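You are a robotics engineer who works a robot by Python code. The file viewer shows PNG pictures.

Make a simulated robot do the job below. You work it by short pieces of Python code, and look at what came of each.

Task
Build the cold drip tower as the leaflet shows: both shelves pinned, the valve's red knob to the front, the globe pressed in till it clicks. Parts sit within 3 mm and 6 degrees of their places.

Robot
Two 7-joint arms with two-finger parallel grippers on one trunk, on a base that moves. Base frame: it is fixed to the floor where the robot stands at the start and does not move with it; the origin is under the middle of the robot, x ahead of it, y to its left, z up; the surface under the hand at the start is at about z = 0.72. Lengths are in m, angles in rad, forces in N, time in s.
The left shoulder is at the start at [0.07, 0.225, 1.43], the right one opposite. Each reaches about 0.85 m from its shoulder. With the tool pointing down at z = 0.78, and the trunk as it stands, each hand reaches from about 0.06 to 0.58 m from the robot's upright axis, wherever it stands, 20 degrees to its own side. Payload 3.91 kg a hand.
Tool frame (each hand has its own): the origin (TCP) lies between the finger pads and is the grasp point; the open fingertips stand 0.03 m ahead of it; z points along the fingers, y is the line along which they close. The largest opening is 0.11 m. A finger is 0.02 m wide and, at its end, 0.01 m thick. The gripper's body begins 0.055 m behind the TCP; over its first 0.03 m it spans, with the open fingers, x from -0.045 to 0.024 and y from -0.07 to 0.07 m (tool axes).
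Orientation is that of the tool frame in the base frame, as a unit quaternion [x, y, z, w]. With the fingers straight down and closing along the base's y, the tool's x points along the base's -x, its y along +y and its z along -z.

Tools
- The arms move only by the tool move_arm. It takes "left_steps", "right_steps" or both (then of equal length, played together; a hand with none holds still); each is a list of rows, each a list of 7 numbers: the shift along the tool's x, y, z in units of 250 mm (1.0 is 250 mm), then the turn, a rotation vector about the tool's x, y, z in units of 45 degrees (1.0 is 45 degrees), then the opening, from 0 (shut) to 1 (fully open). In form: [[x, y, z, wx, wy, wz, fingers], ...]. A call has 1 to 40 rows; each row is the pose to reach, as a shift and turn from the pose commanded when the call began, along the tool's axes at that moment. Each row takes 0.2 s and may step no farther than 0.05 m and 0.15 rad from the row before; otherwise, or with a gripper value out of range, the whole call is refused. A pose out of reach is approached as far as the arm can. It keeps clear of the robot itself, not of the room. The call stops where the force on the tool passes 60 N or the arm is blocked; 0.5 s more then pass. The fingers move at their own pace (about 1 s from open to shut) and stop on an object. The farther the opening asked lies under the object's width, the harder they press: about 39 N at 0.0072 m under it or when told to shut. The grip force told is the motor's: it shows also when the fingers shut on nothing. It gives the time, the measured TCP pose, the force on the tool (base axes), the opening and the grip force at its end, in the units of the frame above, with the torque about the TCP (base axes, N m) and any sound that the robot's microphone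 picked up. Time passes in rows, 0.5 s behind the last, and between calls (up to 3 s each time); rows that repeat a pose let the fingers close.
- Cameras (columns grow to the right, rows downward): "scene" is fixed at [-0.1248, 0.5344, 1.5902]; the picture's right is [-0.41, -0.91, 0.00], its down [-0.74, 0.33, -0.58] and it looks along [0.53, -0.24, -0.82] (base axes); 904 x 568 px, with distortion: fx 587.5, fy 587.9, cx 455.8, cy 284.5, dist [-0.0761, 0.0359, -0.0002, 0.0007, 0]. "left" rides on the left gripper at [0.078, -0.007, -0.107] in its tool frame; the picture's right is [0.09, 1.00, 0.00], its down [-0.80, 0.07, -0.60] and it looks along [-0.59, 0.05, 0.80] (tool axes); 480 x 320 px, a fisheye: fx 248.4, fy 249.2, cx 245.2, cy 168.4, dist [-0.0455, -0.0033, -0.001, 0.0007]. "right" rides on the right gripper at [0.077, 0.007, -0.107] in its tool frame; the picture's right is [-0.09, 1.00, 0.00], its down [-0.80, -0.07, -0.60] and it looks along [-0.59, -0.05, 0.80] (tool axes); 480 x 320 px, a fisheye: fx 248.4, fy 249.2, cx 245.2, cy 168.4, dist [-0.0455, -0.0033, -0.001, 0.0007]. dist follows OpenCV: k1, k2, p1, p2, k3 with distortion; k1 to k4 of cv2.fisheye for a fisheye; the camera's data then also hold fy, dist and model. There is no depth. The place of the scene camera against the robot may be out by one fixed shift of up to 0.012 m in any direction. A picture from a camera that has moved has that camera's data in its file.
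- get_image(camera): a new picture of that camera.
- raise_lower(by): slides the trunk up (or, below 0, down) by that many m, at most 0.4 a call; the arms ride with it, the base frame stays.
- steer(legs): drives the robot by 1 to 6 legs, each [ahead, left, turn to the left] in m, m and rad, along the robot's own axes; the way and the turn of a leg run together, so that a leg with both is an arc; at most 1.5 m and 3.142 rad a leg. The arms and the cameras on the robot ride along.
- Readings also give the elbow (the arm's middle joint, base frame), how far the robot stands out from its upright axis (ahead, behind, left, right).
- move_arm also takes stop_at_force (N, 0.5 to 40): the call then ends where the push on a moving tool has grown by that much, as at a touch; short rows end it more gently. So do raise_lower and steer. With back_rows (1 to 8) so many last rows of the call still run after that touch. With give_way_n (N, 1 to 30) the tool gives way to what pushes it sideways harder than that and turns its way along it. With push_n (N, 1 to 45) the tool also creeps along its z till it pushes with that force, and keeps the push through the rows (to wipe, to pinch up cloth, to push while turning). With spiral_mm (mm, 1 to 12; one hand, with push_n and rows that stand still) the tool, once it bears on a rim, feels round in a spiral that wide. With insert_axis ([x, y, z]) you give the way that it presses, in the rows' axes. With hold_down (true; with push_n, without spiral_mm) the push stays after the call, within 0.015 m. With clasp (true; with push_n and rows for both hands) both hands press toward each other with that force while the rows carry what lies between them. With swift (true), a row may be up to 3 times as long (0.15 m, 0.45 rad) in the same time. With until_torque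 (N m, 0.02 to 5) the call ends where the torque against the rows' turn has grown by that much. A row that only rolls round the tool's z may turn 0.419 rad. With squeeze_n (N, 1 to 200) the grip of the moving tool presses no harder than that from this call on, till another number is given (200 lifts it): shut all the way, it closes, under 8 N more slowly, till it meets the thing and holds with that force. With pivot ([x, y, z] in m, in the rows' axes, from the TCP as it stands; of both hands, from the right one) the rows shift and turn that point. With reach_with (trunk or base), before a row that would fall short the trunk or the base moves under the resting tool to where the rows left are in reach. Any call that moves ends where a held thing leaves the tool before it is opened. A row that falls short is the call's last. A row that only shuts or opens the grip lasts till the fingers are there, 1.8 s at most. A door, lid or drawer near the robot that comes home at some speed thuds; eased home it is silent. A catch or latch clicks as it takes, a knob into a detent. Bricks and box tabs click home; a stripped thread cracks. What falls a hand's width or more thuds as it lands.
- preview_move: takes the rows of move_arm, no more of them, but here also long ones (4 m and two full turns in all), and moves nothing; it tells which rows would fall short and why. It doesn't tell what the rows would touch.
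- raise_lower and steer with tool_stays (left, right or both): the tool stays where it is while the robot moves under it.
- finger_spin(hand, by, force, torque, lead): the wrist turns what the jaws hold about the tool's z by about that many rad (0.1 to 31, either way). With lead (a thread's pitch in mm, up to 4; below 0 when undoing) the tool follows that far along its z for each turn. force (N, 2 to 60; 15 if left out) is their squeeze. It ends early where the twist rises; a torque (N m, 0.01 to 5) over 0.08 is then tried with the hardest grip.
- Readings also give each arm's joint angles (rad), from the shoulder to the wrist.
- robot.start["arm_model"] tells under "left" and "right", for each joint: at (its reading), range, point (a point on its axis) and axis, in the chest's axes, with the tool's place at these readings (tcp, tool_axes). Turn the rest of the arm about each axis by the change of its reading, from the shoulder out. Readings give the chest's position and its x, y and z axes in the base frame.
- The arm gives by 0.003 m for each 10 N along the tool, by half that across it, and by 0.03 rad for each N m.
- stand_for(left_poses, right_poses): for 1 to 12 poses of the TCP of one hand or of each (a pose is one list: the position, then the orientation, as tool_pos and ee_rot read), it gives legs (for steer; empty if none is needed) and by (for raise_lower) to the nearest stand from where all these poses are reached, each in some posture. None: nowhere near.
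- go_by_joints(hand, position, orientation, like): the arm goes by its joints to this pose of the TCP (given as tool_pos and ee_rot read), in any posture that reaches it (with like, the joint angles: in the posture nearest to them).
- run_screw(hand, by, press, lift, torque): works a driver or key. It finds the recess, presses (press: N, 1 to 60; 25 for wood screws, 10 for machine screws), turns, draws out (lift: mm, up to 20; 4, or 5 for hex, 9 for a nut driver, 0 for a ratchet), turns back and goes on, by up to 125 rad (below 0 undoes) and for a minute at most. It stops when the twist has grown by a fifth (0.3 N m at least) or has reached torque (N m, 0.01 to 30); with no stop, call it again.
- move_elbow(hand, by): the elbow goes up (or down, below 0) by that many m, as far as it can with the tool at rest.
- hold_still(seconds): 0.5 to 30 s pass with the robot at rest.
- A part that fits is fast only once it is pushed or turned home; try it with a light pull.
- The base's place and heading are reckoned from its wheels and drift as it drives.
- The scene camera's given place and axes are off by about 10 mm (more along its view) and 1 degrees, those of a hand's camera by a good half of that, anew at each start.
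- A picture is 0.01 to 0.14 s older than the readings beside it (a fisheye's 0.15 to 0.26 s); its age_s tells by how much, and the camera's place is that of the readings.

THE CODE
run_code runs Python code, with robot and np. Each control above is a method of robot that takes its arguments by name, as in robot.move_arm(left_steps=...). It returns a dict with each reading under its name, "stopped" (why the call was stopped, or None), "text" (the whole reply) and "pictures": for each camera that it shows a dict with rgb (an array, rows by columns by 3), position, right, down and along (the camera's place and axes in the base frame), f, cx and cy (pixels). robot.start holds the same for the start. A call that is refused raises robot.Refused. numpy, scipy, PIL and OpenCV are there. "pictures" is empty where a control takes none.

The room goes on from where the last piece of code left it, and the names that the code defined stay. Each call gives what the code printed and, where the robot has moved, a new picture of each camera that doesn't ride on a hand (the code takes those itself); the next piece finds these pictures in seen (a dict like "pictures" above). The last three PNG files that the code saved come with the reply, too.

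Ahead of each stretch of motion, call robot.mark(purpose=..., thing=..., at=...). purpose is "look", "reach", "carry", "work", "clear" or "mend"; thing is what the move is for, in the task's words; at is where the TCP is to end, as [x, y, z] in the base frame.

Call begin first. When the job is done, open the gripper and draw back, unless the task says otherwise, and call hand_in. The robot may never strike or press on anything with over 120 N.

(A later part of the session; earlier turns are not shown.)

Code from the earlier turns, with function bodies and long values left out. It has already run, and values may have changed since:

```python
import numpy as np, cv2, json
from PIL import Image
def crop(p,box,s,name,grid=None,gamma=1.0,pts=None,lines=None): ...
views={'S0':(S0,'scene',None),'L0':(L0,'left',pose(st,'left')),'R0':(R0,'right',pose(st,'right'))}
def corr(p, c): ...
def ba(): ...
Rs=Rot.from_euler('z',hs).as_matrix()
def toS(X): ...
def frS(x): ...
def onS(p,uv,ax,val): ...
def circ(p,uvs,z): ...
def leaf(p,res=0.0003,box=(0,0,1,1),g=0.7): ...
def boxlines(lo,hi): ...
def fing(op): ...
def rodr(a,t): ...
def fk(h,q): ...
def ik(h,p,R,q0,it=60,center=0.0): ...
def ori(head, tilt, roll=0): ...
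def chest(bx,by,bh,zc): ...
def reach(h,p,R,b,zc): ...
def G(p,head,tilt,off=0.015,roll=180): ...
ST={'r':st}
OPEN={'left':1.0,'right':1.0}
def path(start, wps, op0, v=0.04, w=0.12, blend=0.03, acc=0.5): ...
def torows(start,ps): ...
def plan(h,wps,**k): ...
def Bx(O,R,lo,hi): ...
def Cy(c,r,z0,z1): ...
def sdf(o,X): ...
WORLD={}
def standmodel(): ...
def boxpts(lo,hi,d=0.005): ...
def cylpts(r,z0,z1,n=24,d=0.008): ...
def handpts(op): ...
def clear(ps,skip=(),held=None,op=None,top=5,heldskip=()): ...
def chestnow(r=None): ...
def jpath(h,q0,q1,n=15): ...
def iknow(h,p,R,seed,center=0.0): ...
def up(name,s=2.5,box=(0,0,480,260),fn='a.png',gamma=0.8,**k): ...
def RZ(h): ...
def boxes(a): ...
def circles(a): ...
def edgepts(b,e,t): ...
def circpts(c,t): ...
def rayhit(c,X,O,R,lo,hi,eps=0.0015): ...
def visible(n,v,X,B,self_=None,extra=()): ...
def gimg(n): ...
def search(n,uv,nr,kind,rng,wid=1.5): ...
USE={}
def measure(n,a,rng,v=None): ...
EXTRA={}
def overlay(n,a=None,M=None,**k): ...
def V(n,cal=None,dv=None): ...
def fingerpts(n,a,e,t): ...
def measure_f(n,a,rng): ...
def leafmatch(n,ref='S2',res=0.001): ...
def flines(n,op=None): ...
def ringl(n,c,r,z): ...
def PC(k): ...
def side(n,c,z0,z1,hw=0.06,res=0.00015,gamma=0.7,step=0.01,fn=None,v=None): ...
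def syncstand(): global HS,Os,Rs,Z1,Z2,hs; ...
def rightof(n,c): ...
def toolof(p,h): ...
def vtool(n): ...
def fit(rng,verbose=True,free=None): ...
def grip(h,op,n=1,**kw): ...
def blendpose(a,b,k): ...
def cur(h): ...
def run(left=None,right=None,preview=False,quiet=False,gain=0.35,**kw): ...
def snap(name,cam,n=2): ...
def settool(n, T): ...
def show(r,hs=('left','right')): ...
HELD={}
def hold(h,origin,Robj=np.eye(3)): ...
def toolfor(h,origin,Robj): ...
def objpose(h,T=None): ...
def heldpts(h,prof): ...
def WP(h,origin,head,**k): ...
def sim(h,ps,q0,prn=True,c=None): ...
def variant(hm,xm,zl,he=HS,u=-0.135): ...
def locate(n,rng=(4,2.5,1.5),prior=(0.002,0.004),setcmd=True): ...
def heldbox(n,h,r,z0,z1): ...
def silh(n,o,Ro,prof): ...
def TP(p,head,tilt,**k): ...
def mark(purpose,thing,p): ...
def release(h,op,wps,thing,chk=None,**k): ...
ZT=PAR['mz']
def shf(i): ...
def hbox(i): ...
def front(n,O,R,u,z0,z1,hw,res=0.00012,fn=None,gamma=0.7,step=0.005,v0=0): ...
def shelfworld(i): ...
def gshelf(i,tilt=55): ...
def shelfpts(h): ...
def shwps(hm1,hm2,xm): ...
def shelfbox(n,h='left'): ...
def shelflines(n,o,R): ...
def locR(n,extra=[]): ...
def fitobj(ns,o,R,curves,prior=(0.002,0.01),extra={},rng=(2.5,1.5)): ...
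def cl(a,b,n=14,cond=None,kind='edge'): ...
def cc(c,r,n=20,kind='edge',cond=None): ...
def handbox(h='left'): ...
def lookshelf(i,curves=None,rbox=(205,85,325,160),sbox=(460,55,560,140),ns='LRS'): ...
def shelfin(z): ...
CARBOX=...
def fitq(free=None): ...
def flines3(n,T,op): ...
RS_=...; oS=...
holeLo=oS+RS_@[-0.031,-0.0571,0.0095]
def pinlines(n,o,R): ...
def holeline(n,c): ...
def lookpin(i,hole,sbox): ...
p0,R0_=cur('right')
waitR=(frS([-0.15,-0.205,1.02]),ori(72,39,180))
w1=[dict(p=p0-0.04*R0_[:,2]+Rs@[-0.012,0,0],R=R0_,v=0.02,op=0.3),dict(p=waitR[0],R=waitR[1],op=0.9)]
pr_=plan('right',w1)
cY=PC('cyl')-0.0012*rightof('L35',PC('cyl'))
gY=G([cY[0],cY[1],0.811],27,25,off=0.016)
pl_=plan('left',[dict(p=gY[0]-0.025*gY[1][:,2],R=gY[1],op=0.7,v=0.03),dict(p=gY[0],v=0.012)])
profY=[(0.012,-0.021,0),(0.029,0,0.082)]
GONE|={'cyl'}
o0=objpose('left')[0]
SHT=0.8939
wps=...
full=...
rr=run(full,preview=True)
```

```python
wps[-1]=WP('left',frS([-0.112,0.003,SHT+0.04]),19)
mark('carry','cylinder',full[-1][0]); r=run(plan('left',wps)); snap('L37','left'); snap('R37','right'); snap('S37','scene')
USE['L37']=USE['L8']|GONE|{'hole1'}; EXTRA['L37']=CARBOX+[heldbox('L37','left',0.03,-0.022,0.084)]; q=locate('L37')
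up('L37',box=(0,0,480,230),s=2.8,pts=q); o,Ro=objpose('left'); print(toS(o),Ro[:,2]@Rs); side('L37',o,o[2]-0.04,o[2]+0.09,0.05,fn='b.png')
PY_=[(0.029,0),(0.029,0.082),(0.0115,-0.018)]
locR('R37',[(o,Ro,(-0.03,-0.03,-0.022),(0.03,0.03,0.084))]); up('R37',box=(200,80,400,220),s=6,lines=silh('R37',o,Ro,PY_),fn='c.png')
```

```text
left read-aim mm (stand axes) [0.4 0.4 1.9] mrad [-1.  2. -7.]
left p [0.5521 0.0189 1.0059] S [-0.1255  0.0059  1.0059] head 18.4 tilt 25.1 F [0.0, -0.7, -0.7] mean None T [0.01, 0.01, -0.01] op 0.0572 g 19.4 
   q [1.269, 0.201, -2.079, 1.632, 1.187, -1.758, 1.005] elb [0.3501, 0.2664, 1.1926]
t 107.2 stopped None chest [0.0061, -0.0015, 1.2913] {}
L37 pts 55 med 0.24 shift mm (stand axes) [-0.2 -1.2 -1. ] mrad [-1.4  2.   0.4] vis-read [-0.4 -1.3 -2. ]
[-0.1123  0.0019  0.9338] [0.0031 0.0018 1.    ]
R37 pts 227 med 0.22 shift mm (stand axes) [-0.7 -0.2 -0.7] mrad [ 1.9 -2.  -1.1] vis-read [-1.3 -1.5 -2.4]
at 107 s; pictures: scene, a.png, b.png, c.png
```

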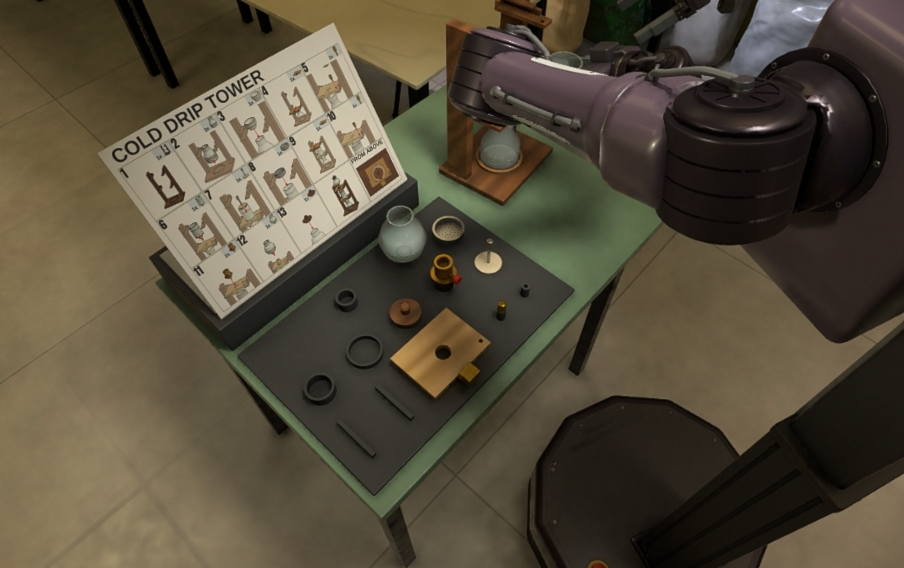

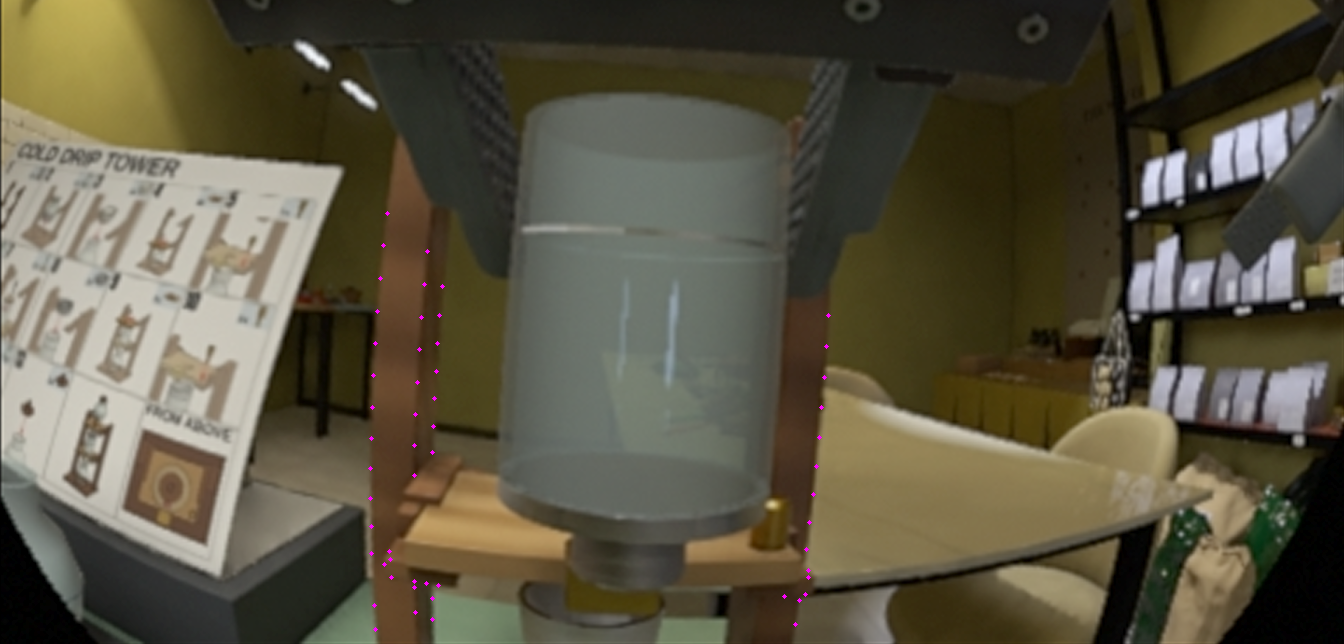

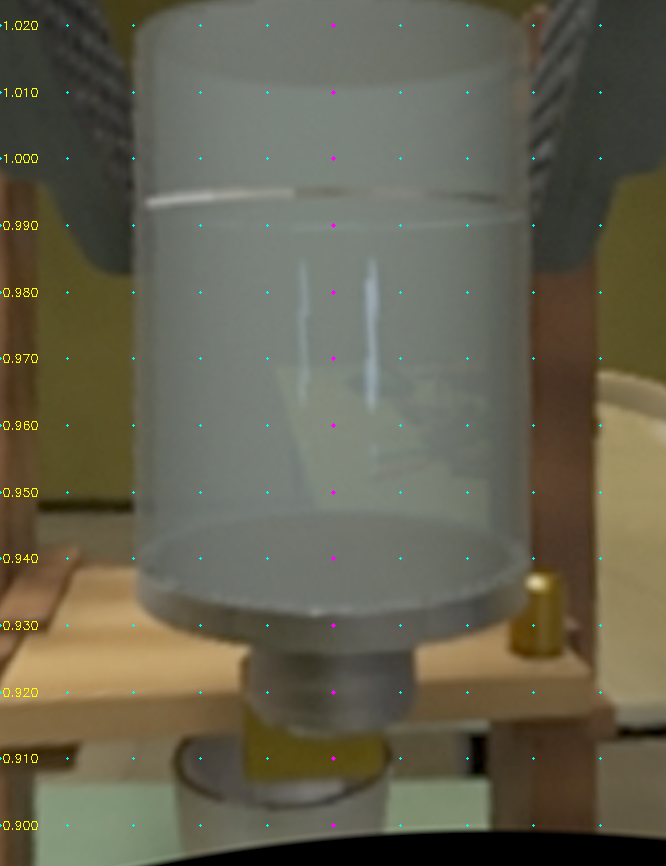

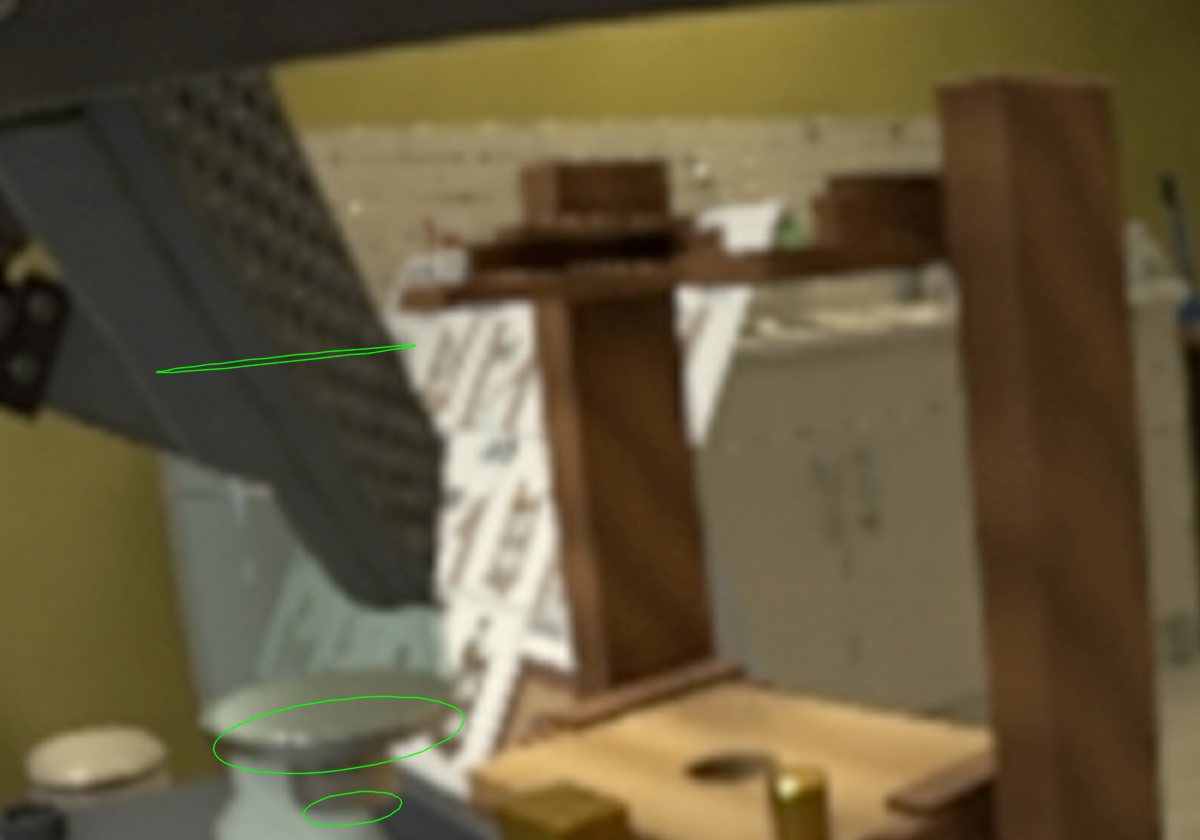

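```python
hold('left',o+Rs@[-0.0018,0,0],Ro); profY=[(0.0125,-0.017,0),(0.029,0,0.083)]
holeC=oS+RS_@[0,0,0.0095]; print(toS(holeC))
pl_=plan('left',[WP('left',frS([-0.07,0.001,SHT+0.035]),HS-3,v=0.022),WP('left',frS([-0.026,0,SHT+0.032]),HS-1,v=0.02,b=0.012),WP('left',holeC+[0,0,0.0215],HS-1,v=0.012)],w=0.08); clear(pl_,held=heldpts('left',profY),op=0.058,top=6); rr=run(pl_,preview=True)
if 'every row' in rr['text']:
    r=run(pl_); snap('L38','left'); snap('R38','right'); snap('S38','scene')
    USE['L38']=USE['L37']; EXTRA['L38']=CARBOX+[heldbox('L38','left',0.03,-0.018,0.084)]; q=locate('L38'); o,Ro=objpose('left'); print((o-holeC)@Rs,Ro[:,2]@Rs)
    locR('R38',[(o,Ro,(-0.03,-0.03,-0.018),(0.03,0.03,0.084))])
    Image.fromarray(np.hstack([side('L38',holeC,0.875,0.94,0.04,res=0.00012,step=0.005),side('R38',holeC,0.875,0.94,0.04,res=0.00012,step=0.005)])).save('a.png'); up('L38',box=(0,0,480,230),s=2.8,pts=q,fn='b.png')
```

```text
[ 0.001  -0.0003  0.894 ]
clear: held/shelfLo 5@7, body/rail2 10@7, fing/rail2 10@7, held/rail2 23@3, held/pinLo 25@5, fing/posts 33@7
8 rows: every row is in reach
left read-aim mm (stand axes) [-0.9  0.5  0.6] mrad [ 3. -6.  4.]
left p [0.6534 0.0698 0.9862] S [-0.0123  0.0007  0.9862] head 28.4 tilt 24.7 F [-0.1, -0.2, -1.5] mean None T [0.0, -0.01, 0.03] op 0.0572 g 19.4 
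   q [0.969, 0.197, -1.59, 1.25, 0.995, -1.442, 0.871] elb [0.3144, 0.2633, 1.1217]
t 110.0 stopped None chest [0.0064, -0.0015, 1.2913] {}
L38 pts 47 med 0.18 shift mm (stand axes) [-0.   0.8 -0.1] mrad [-1.2  0.5 -0.5] vis-read [ 0.7  0.6 -0.4]
[-0.0001  0.001   0.0217] [-0.0017  0.0001  1.    ]
R38 pts 177 med 0.24 shift mm (stand axes) [-0.7 -0.5 -0.2] mrad [ 0.3 -0.6 -1.5] vis-read [-1.8 -1.3 -2.1]
at 110 s; pictures: scene, a.png, b.png
```

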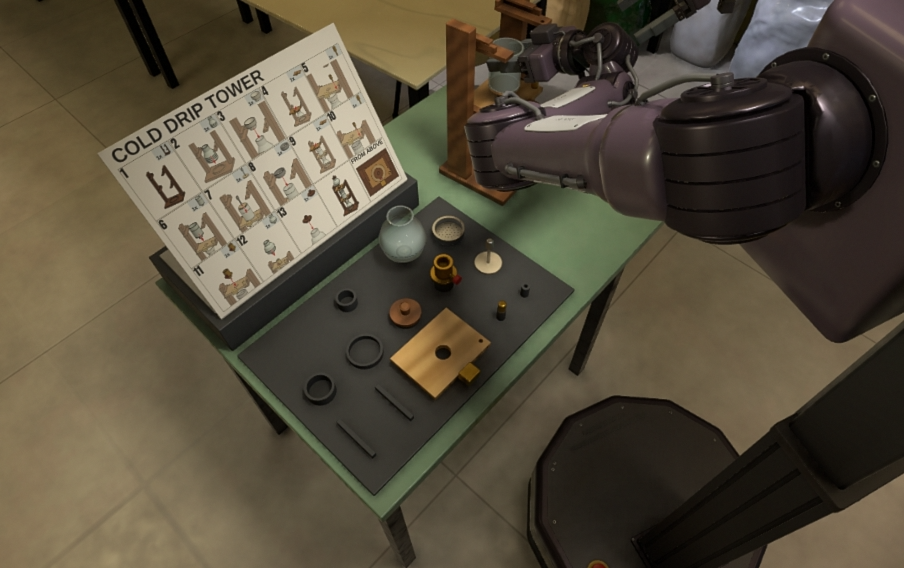

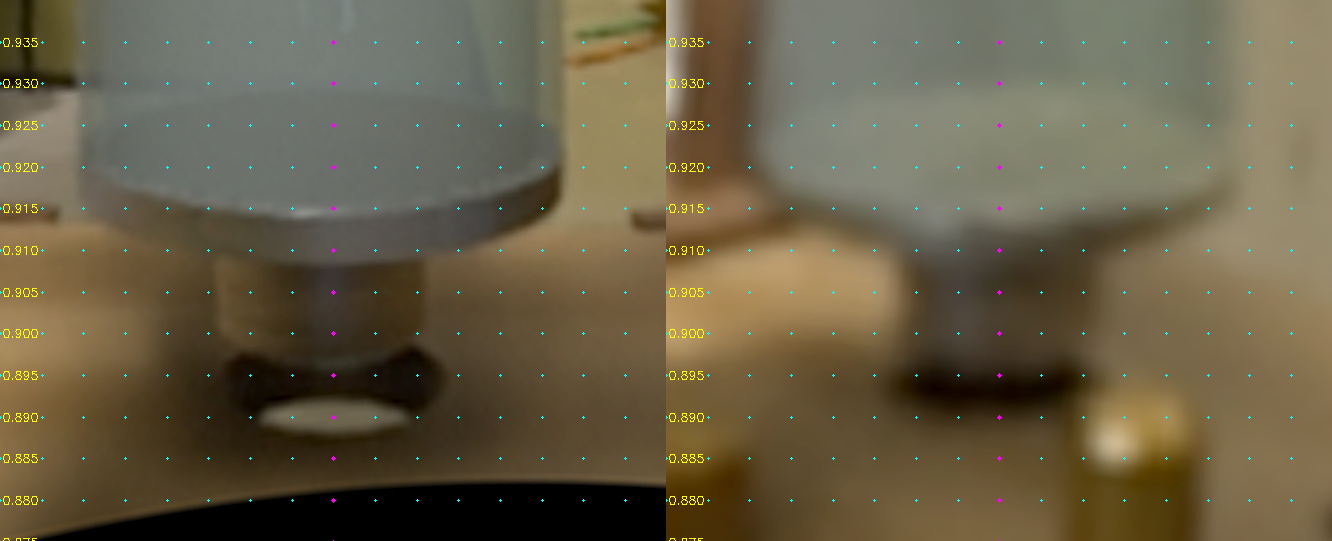

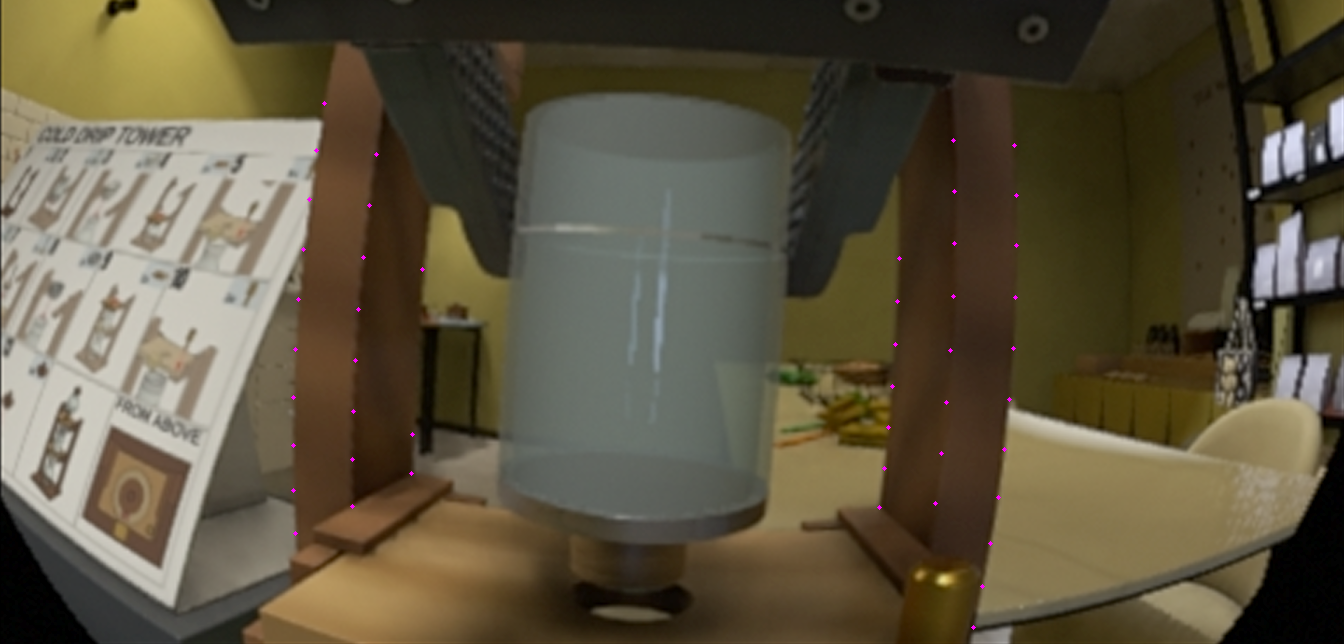

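```python
o,Ro=objpose('left'); z0=cur('left')[0][2]; tg=o+Rs@[-0.0011,-0.0016,0]
pl_=plan('left',[WP('left',tg+[0,0,-0.002],HS-1,v=0.0015,b=0),WP('left',tg+[0,0,-0.026],HS-1,v=0.004)])
r=run(pl_,stop_at_force=4); print('sank',z0-r['left_tool_pos'][2],np.array(r['left_contact_force'])@Rs)
snap('L39','left'); snap('R39','right'); USE['L39']=USE['L37']; EXTRA['L39']=CARBOX+[heldbox('L39','left',0.03,-0.018,0.084)]; q=locate('L39'); o,Ro=objpose('left'); print((o-holeC)@Rs)
locR('R39',[(o,Ro,(-0.03,-0.03,-0.018),(0.03,0.03,0.084))])
Image.fromarray(np.hstack([side('L39',holeC,0.86,0.94,0.04,res=0.00012,step=0.005),side('R39',holeC,0.86,0.94,0.04,res=0.00012,step=0.005)])).save('a.png')
```

```text
left read-aim mm (stand axes) [-0.1  0.4 20.1] mrad [ 2. -7.  1.]
left p [0.6534 0.0691 0.9799] S [-0.0126  0.0001  0.9799] head 28.2 tilt 24.6 F [0.1, -0.5, -1.2] mean None T [-0.01, 0.03, 0.0] op 0.0572 g 20.2 
   q [0.955, 0.183, -1.583, 1.225, 0.99, -1.424, 0.88] elb [0.3117, 0.2605, 1.1193]
t 111.5 stopped stopped in row 5 (left hand): the force on the tool changed by as much as was asked; the commanded pose now lies on the row's line, as far along as the tool got chest [0.0063, -0.0014, 1.2913] {'stopped in row 5 (left hand)': "the force on the tool changed by as much as was asked; the commanded pose now lies on the row's line, as far along as the tool got"}
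sank 0.005859650955643225 [-0.1575 -0.485  -1.2   ]
L39 pts 50 med 0.22 shift mm (stand axes) [ 0.2 -1.1 -0.1] mrad [-1.2  1.1  0.2] vis-read [ 0.3 -1.2 -0.1]
[-0.0005 -0.0013  0.0158]
R39 pts 153 med 0.2 shift mm (stand axes) [ 0.3 -0.3  0.2] mrad [ 0.3  0.6 -0.2] vis-read [-1.2 -1.6 -1.9]
at 112 s; pictures: scene, a.png
```

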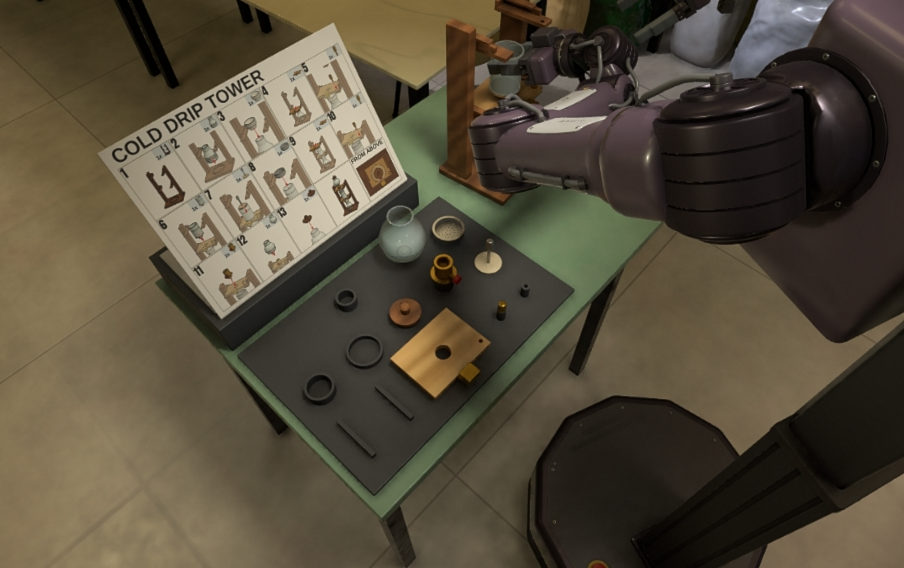

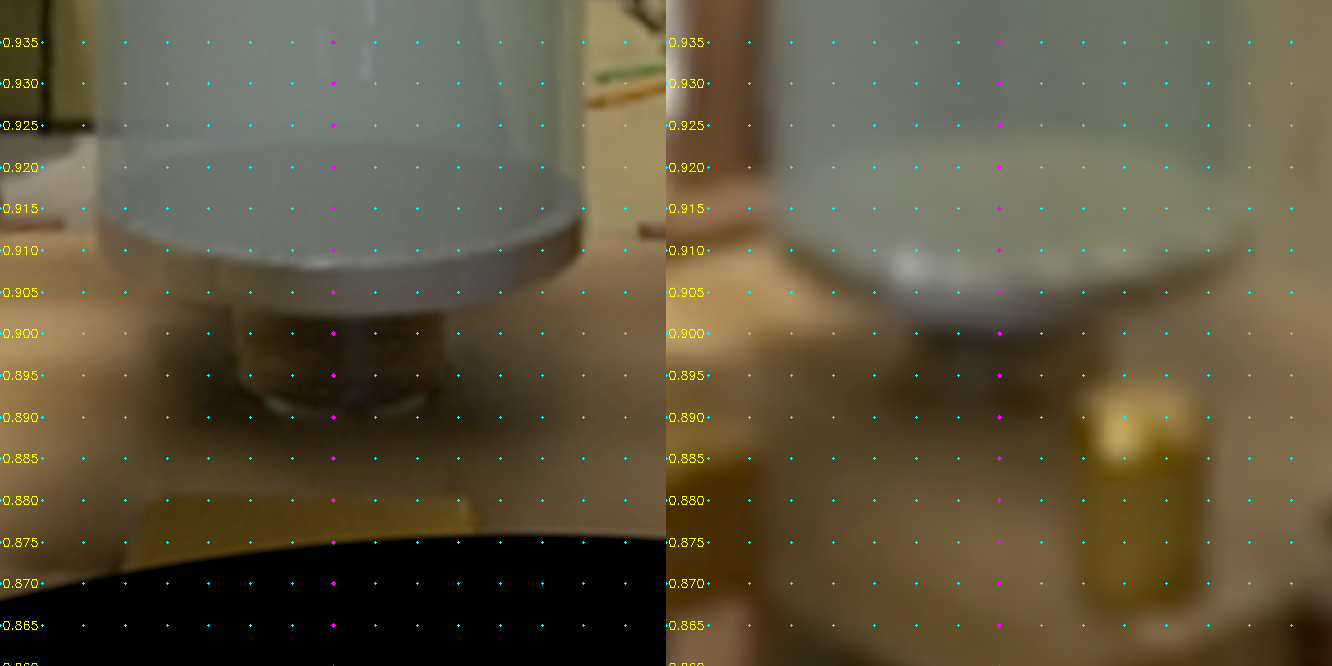

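```python
o,Ro=objpose('left'); z0=cur('left')[0][2]; p,R=cur('left'); d=Rs@[-0.0013,0.0008,0]
pl_=plan('left',[dict(p=p+d+[0,0,0.0006],R=R,v=0.001,b=0),dict(p=p+d+[0,0,-0.004],v=0.002,b=0),dict(p=p+d+[0,0,-0.02],v=0.004)])
r=run(pl_,stop_at_force=4); print('sank',z0-r['left_tool_pos'][2],np.array(r['left_contact_force'])@Rs)
def lookcyl(i):
    L,R_='L%d'%i,'R%d'%i
    snap(L,'left'); snap(R_,'right'); USE[L]=USE['L37']; EXTRA[L]=CARBOX+[heldbox(L,'left',0.03,-0.018,0.084)]; q=locate(L); o,Ro=objpose('left'); print((o-holeC)@Rs)
    locR(R_,[(o,Ro,(-0.03,-0.03,-0.018),(0.03,0.03,0.084))])
    Image.fromarray(np.hstack([side(L,holeC,0.86,0.94,0.04,res=0.00012,step=0.005),side(R_,holeC,0.86,0.94,0.04,res=0.00012,step=0.005)])).save('a.png')
lookcyl(40)
```

```text
left read-aim mm (stand axes) [-0.8  0.1  2.8] mrad [ 1.  1. -1.]
left p [0.652  0.068  0.9626] S [-0.0144 -0.0002  0.9626] head 28.1 tilt 24.8 F [0.1, -0.9, 0.9] mean None T [-0.04, 0.01, -0.02] op 0.0572 g 20.2 
   q [0.923, 0.169, -1.576, 1.187, 0.981, -1.388, 0.897] elb [0.3087, 0.2584, 1.1117]
t 113.8 stopped stopped in row 8 (left hand): the force on the tool changed by as much as was asked; the commanded pose now lies on the row's line, as far along as the tool got chest [0.0061, -0.0014, 1.2913] {'stopped in row 8 (left hand)': "the force on the tool changed by as much as was asked; the commanded pose now lies on the row's line, as far along as the tool got"}
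sank 0.017194082876315298 [-0.3532 -0.8338  0.9   ]
L40 pts 55 med 0.25 shift mm (stand axes) [ 0.8  0.1 -0.5] mrad [ 0.4  0.4 -1.2] vis-read [ 0.9  0.1 -0.4]
[-0.0019 -0.0002 -0.0019]
R40 pts 174 med 0.23 shift mm (stand axes) [-0.5 -0.1 -0.6] mrad [ 1.1 -0.7 -0.1] vis-read [-1.6 -1.6 -2.4]
at 114 s; pictures: scene, a.png
```

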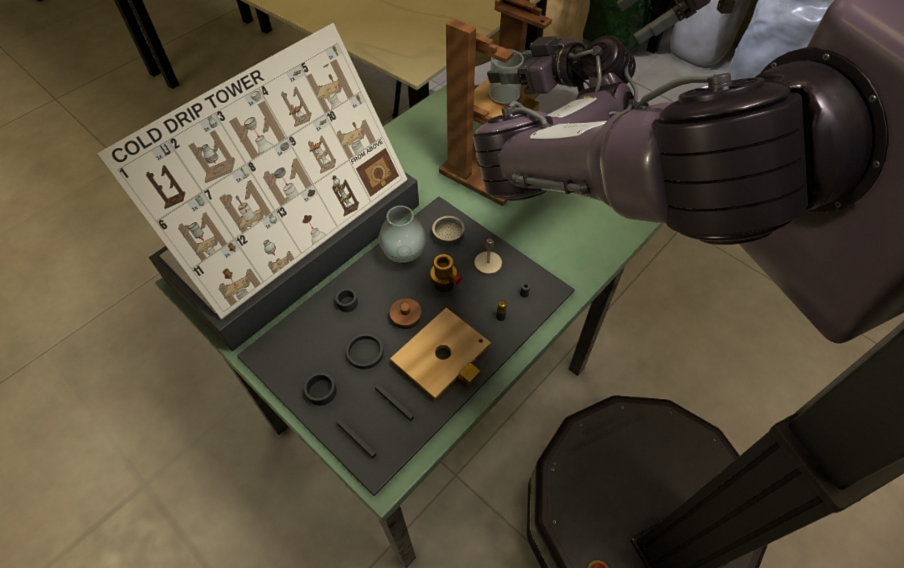

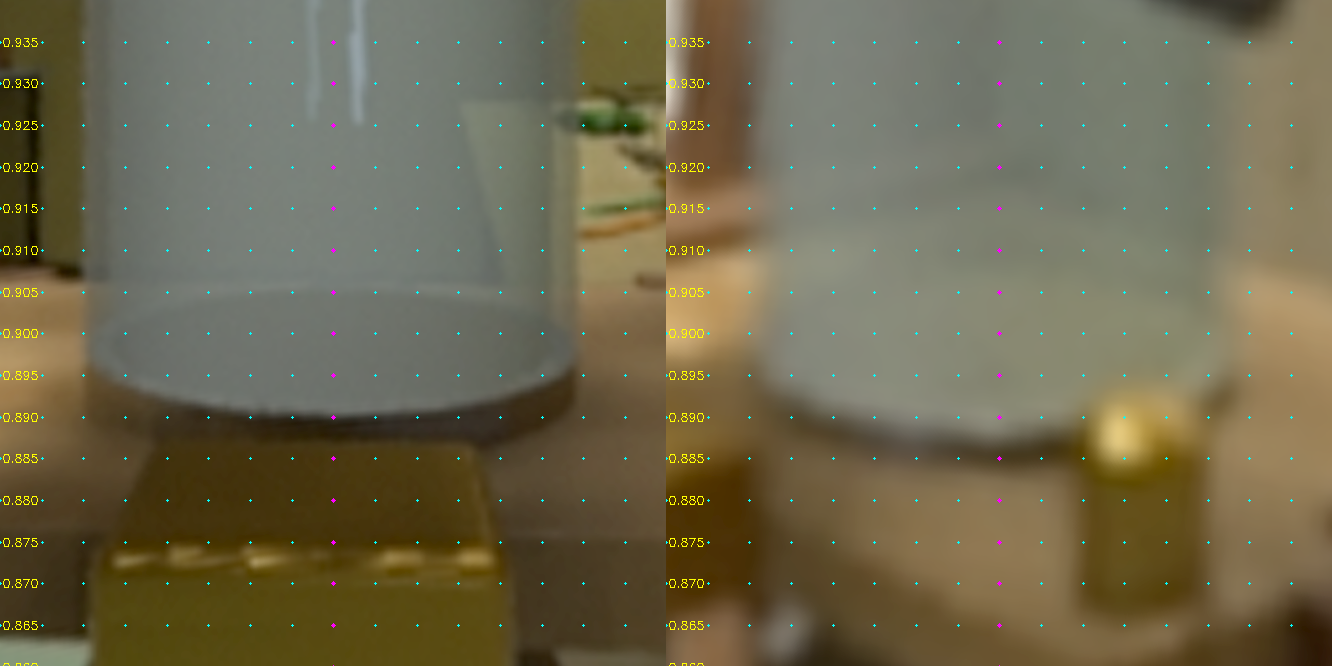

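```python
USE['L27']=USE['L19']|GONE|{'hole1'}; EXTRA['L27']=CARBOX; locate('L27',setcmd=False)
Image.fromarray(np.hstack([side('L27',PC('disc'),0.71,0.81,0.03,res=0.00013),side('L19',PC('disc'),0.71,0.81,0.03,res=0.00013),side('R29',PC('disc'),0.71,0.81,0.03,res=0.00013)])).save('a.png')
Image.fromarray(np.hstack([side('L5',PC('sieve'),0.71,0.78,0.04,res=0.00012),side('L19',PC('valve'),0.71,0.81,0.04,res=0.00012)[:583]])).save('b.png')
WORLD['cylIn']=[Cy(holeC,0.029,0.894,0.977)]; CARBOX=CARBOX[:5]+[(np.array([*holeC[:2],0]),Rs,(-0.03,-0.03,0.893),(0.03,0.03,0.978))]
cD=PC('disc')
for hd in (-60,-45,-30,-15):
    print('head',hd)
    for nm,(p,R),op,sk in [('fput',G([*holeC[:2],0.958],hd,90,off=0.03),0.018,['cylIn']),('fhov',G([*holeC[:2],1.05],hd,90,off=0.03),0.012,[]),('sput',G([*holeC[:2],0.98],hd,90,off=0.03),0.07,['cylIn']),('fpick',G([*cD[:2],0.785],hd,90,off=0.03),0.035,['ftop']),('spick',G([*PC('sieve')[:2],0.737],hd,90,off=0.03),0.075,['sieve'])]:
        print(' ',nm,[round(float(reach('left',p,R,(0,0,0),zc)[0]),2) for zc in (1.29,1.35,1.40)],end=' '); clear([(p,R,op/0.11)],skip=sk,top=3)
```

```text
L27 pts 234 med 0.16 shift mm (stand axes) [ 3.7 -0.4 -0.7] mrad [0.1 1.1 8.5] vis-read [ 3.4 -1.  -0.6]
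head -60
  fput [0.22, 0.25, 0.23] clear: body/rail2 14@0, body/posts 22@0, fing/rail2 38@0
  fhov [0.08, 0.19, 0.23] clear: fing/rail2 44@0, fing/posts 62@0, fing/cylIn 73@0
  sput [0.2, 0.24, 0.26] clear: body/rail2 24@0, body/posts 27@0, fing/rail2 38@0
  fpick [0.32, 0.48, 0.59] clear: fing/valve 39@0, fing/sieve 53@0, fing/table 60@0
  spick [0.55, 0.61, 0.53] clear: fing/table 12@0, body/globe 19@0, fing/ftop 25@0
head -45
  fput [0.21, 0.24, 0.23] clear: body/rail2 9@0, body/posts 25@0, fing/rail2 32@0
  fhov [0.08, 0.19, 0.22] clear: fing/rail2 40@0, fing/posts 59@0, fing/cylIn 73@0
  sput [0.2, 0.23, 0.26] clear: body/rail2 21@0, fing/rail2 25@0, body/posts 29@0
  fpick [0.33, 0.46, 0.55] clear: fing/valve 33@0, fing/sieve 52@0, fing/table 60@0
  spick [0.52, 0.57, 0.56] clear: fing/table 12@0, body/globe 16@0, fing/globe 23@0
head -30
  fput [0.2, 0.27, 0.23] clear: body/rail2 1@0, body/posts 19@0, fing/rail2 27@0
  fhov [0.08, 0.19, 0.21] clear: fing/rail2 38@0, fing/posts 56@0, fing/cylIn 73@0
  sput [0.2, 0.22, 0.26] clear: fing/rail2 14@0, body/rail2 19@0, body/posts 20@0
  fpick [0.33, 0.44, 0.5] clear: fing/valve 29@0, fing/sieve 53@0, fing/table 60@0
  spick [0.48, 0.53, 0.53] clear: body/globe 3@0, fing/globe 11@0, fing/table 12@0
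head -15
  fput [0.2, 0.21, 0.23] clear: body/rail2 -3@0, body/posts 11@0, fing/rail2 24@0
  fhov [0.08, 0.19, 0.2] clear: fing/rail2 37@0, fing/posts 55@0, fing/cylIn 73@0
  sput [0.2, 0.21, 0.26] clear: fing/rail2 5@0, body/posts 12@0, body/rail2 19@0
  fpick [0.34, 0.42, 0.46] clear: fing/valve 28@0, fing/sieve 57@0, fing/table 60@0
  spick [0.45, 0.49, 0.49] clear: fing/globe 2@0, body/globe 2@0, fing/table 12@0
at 114 s; pictures: a.png, b.png
```

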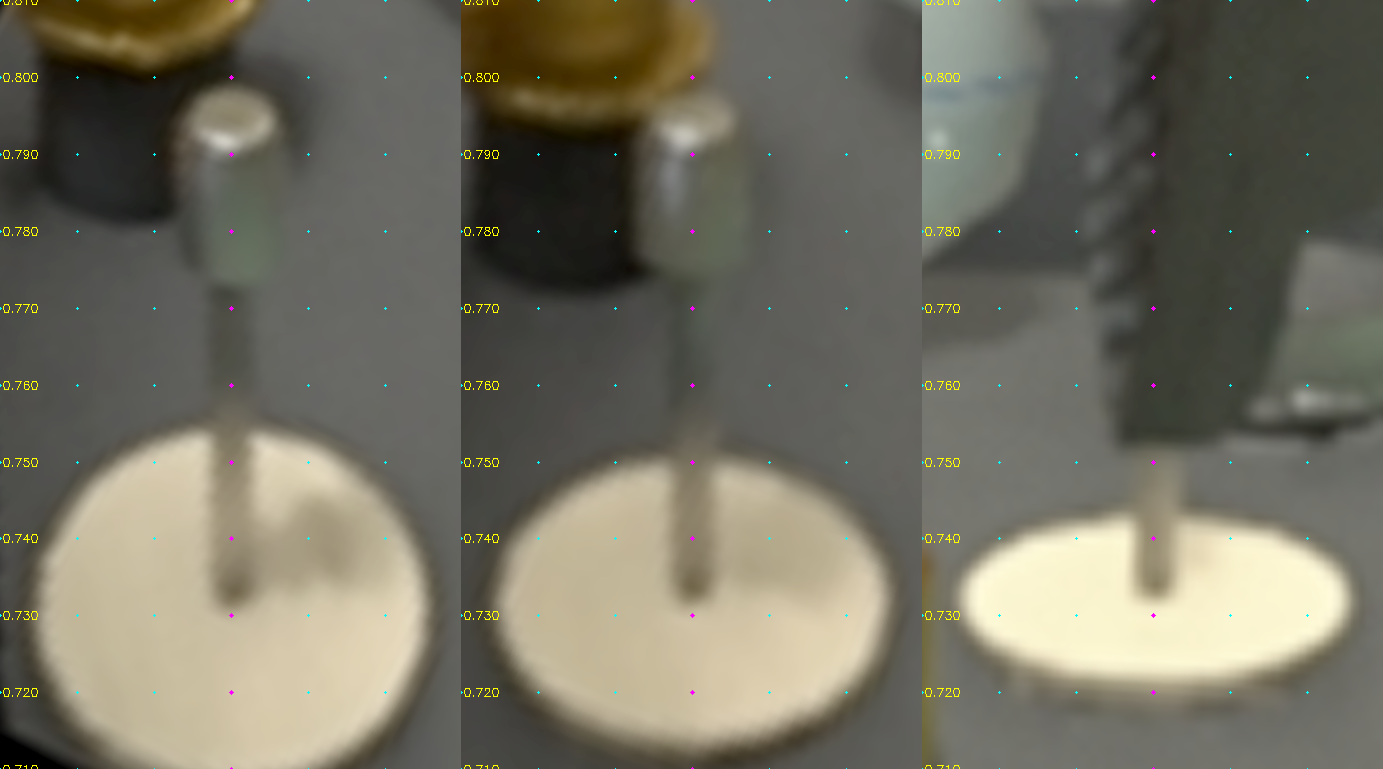

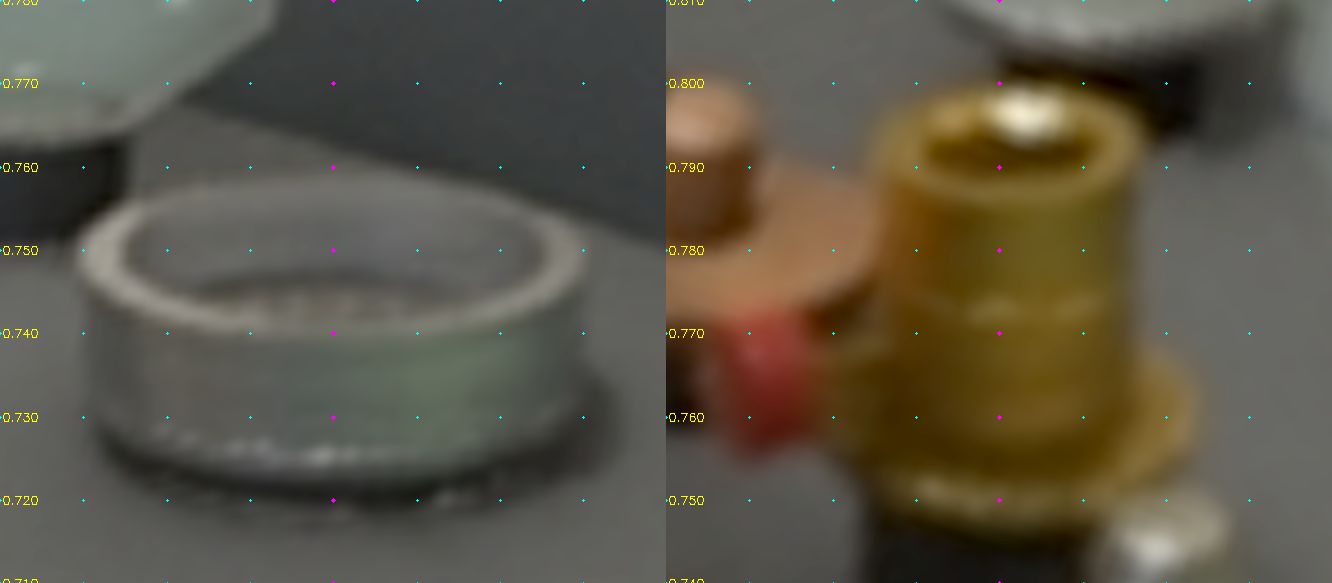

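```python
HF=-50; gD=G([*cD[:2],0.783],HF,90,off=0.03)
p0,R0_=cur('left')
w1=[dict(p=p0+Rs@[-0.05,0,0.004],R=R0_,v=0.025),TP(frS([-0.115,0.012,0.97]),15,30)]
w2=[TP([0.48,0.14,0.95],-25,65,b=0.08,op=0.4),dict(p=gD[0]+[0,0,0.06],R=gD[1],op=0.33)]
OPEN['left']=0.6; pl_=plan('left',w1+w2+[dict(p=gD[0])]); o=sim('left',pl_,ST['r']['left_joint angles']); clear(pl_,top=7); rr=run(pl_,preview=True)
more=plan('left',w1+w2+[dict(p=gD[0],b=0),dict(p=gD[0]+[0.03,-0.02,0.2],b=0.1),dict(p=frS([-0.1,0.02,1.09]),b=0.05),dict(p=frS([0,0,1.08]),b=0),dict(p=frS([0,0,0.985]))],v=0.05,w=0.15); o=sim('left',more,ST['r']['left_joint angles']); rr=run(more,preview=True); OPEN['left']=0
```

```text
1 [ 0.93  0.17 -1.62  1.21  1.02 -1.42  0.9 ] 0.0 [0.311 0.252 1.113]
5 [ 0.9   0.37 -1.68  1.67  1.08 -1.43  0.74] 0.0002 [0.295 0.311 1.112]
9 [ 0.09  0.34 -0.58  2.01  0.17 -1.3   0.35] 0.0 [0.115 0.31  1.008]
13 [-0.05 -0.24  0.07  2.01 -0.38 -1.63 -0.24] 0.0 [0.077 0.153 0.999]
17 [-0.   -0.16  0.17  1.85 -0.52 -1.83 -0.51] 0.0 [0.09  0.177 0.995]
20 [-0.03 -0.06  0.13  1.69 -0.53 -1.67 -0.47] 0.0 [0.082 0.207 0.992]
clear: fing/cylIn 4@0, fing/ftop 12@18, body/rail2 19@0, fing/pinLo 31@1, fing/posts 34@0, fing/valve 34@19, fing/rail2 37@0
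20 rows: every row is in reach
1 [ 0.94  0.17 -1.63  1.21  1.02 -1.43  0.9 ] 0.0 [0.311 0.251 1.114]
5 [ 0.83  0.41 -1.59  1.72  1.02 -1.4   0.69] 0.0 [0.28  0.322 1.101]
9 [-0.04  0.1  -0.29  2.04 -0.11 -1.37  0.16] 0.0 [0.077 0.247 0.993]
13 [-0.02 -0.23  0.17  1.94 -0.48 -1.76 -0.4 ] 0.0 [0.085 0.156 0.999]
17 [ 0.01 -0.13  0.17  1.78 -0.56 -1.8  -0.49] 0.0 [0.094 0.187 0.994]
21 [-0.11  0.6  -0.74  2.09  1.21 -1.98 -1.16] 0.2718 [0.059 0.381 1.038]
25 [ 0.81 -0.35  0.13  1.19 -0.79 -1.98 -0.03] 0.0533 [0.29  0.12  1.112]
29 [ 0.97 -0.18 -0.02  0.74 -0.51 -1.74 -0.2 ] 0.0 [0.325 0.166 1.14 ]
29 rows: left hand would fall short: row 19, 20, 21, 22, 23, 24, 25, 26, 27 (row 19: joint 6 at its end (1 is at the shoulder); short by 0.013 m and 0.0 rad; another posture of the arm reaches the last pose; with reach_with the robot looks for a place from which the rows are in reach)
at 114 s; pictures: scene
```

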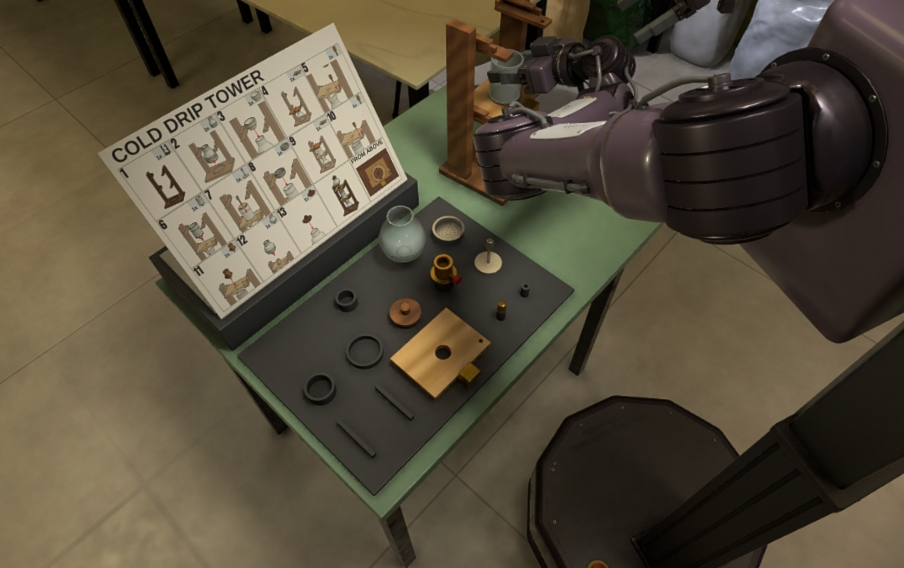

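```python
r=release('left',0.6,w1,'cylinder'); snap('L41','left')
mark('reach','filter',gD[0]); r=run(plan('left',w2)); snap('L42','left'); snap('R42','right')
USE['L42']=GONE|{'globe','lid','hole1','shole2','spin2'}; EXTRA['L42']=CARBOX; q=locate('L42',rng=(5,3,2))
up('L41',box=(0,0,480,230),s=2.5); up('L42',box=(0,0,480,230),s=2.8,pts=q,fn='b.png'); side('L42',cD,0.71,0.82,0.04,fn='c.png')
```

```text
left read-aim mm (stand axes) [ 0.7 -0.4 -0.2] mrad [-1. -3.  2.]
left p [0.559  0.0294 0.9698] S [-0.1143  0.0116  0.9698] head 15.1 tilt 29.8 F [-0.3, -0.6, -0.5] mean None T [0.0, -0.01, 0.01] op 0.0665 g 0.0 
   q [1.005, 0.295, -1.819, 1.607, 1.166, -1.517, 0.796] elb [0.3147, 0.2922, 1.1276]
t 116.1 stopped None chest [0.0058, -0.0013, 1.2913] {}
left read-aim mm (stand axes) [ 0.  -1.2  2.1] mrad [-1.  4. -1.]
left p [0.4343 0.2141 0.8751] S [-0.1327  0.2337  0.8751] head -141.6 tilt 89.7 F [0.0, -0.4, -0.5] mean None T [-0.01, -0.01, -0.01] op 0.0373 g 0.1 
   q [-0.038, -0.033, 0.017, 1.876, -0.113, -1.84, -0.782] elb [0.0786, 0.2165, 0.9912]
t 120.8 stopped None chest [0.0049, -0.0017, 1.2911] {}
L42 pts 153 med 0.26 shift mm (stand axes) [0.1 1.2 1.2] mrad [-1.8  5.1  1.7] vis-read [ 0.2  2.  -0. ]
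at 121 s; pictures: scene, a.png, b.png, c.png
```

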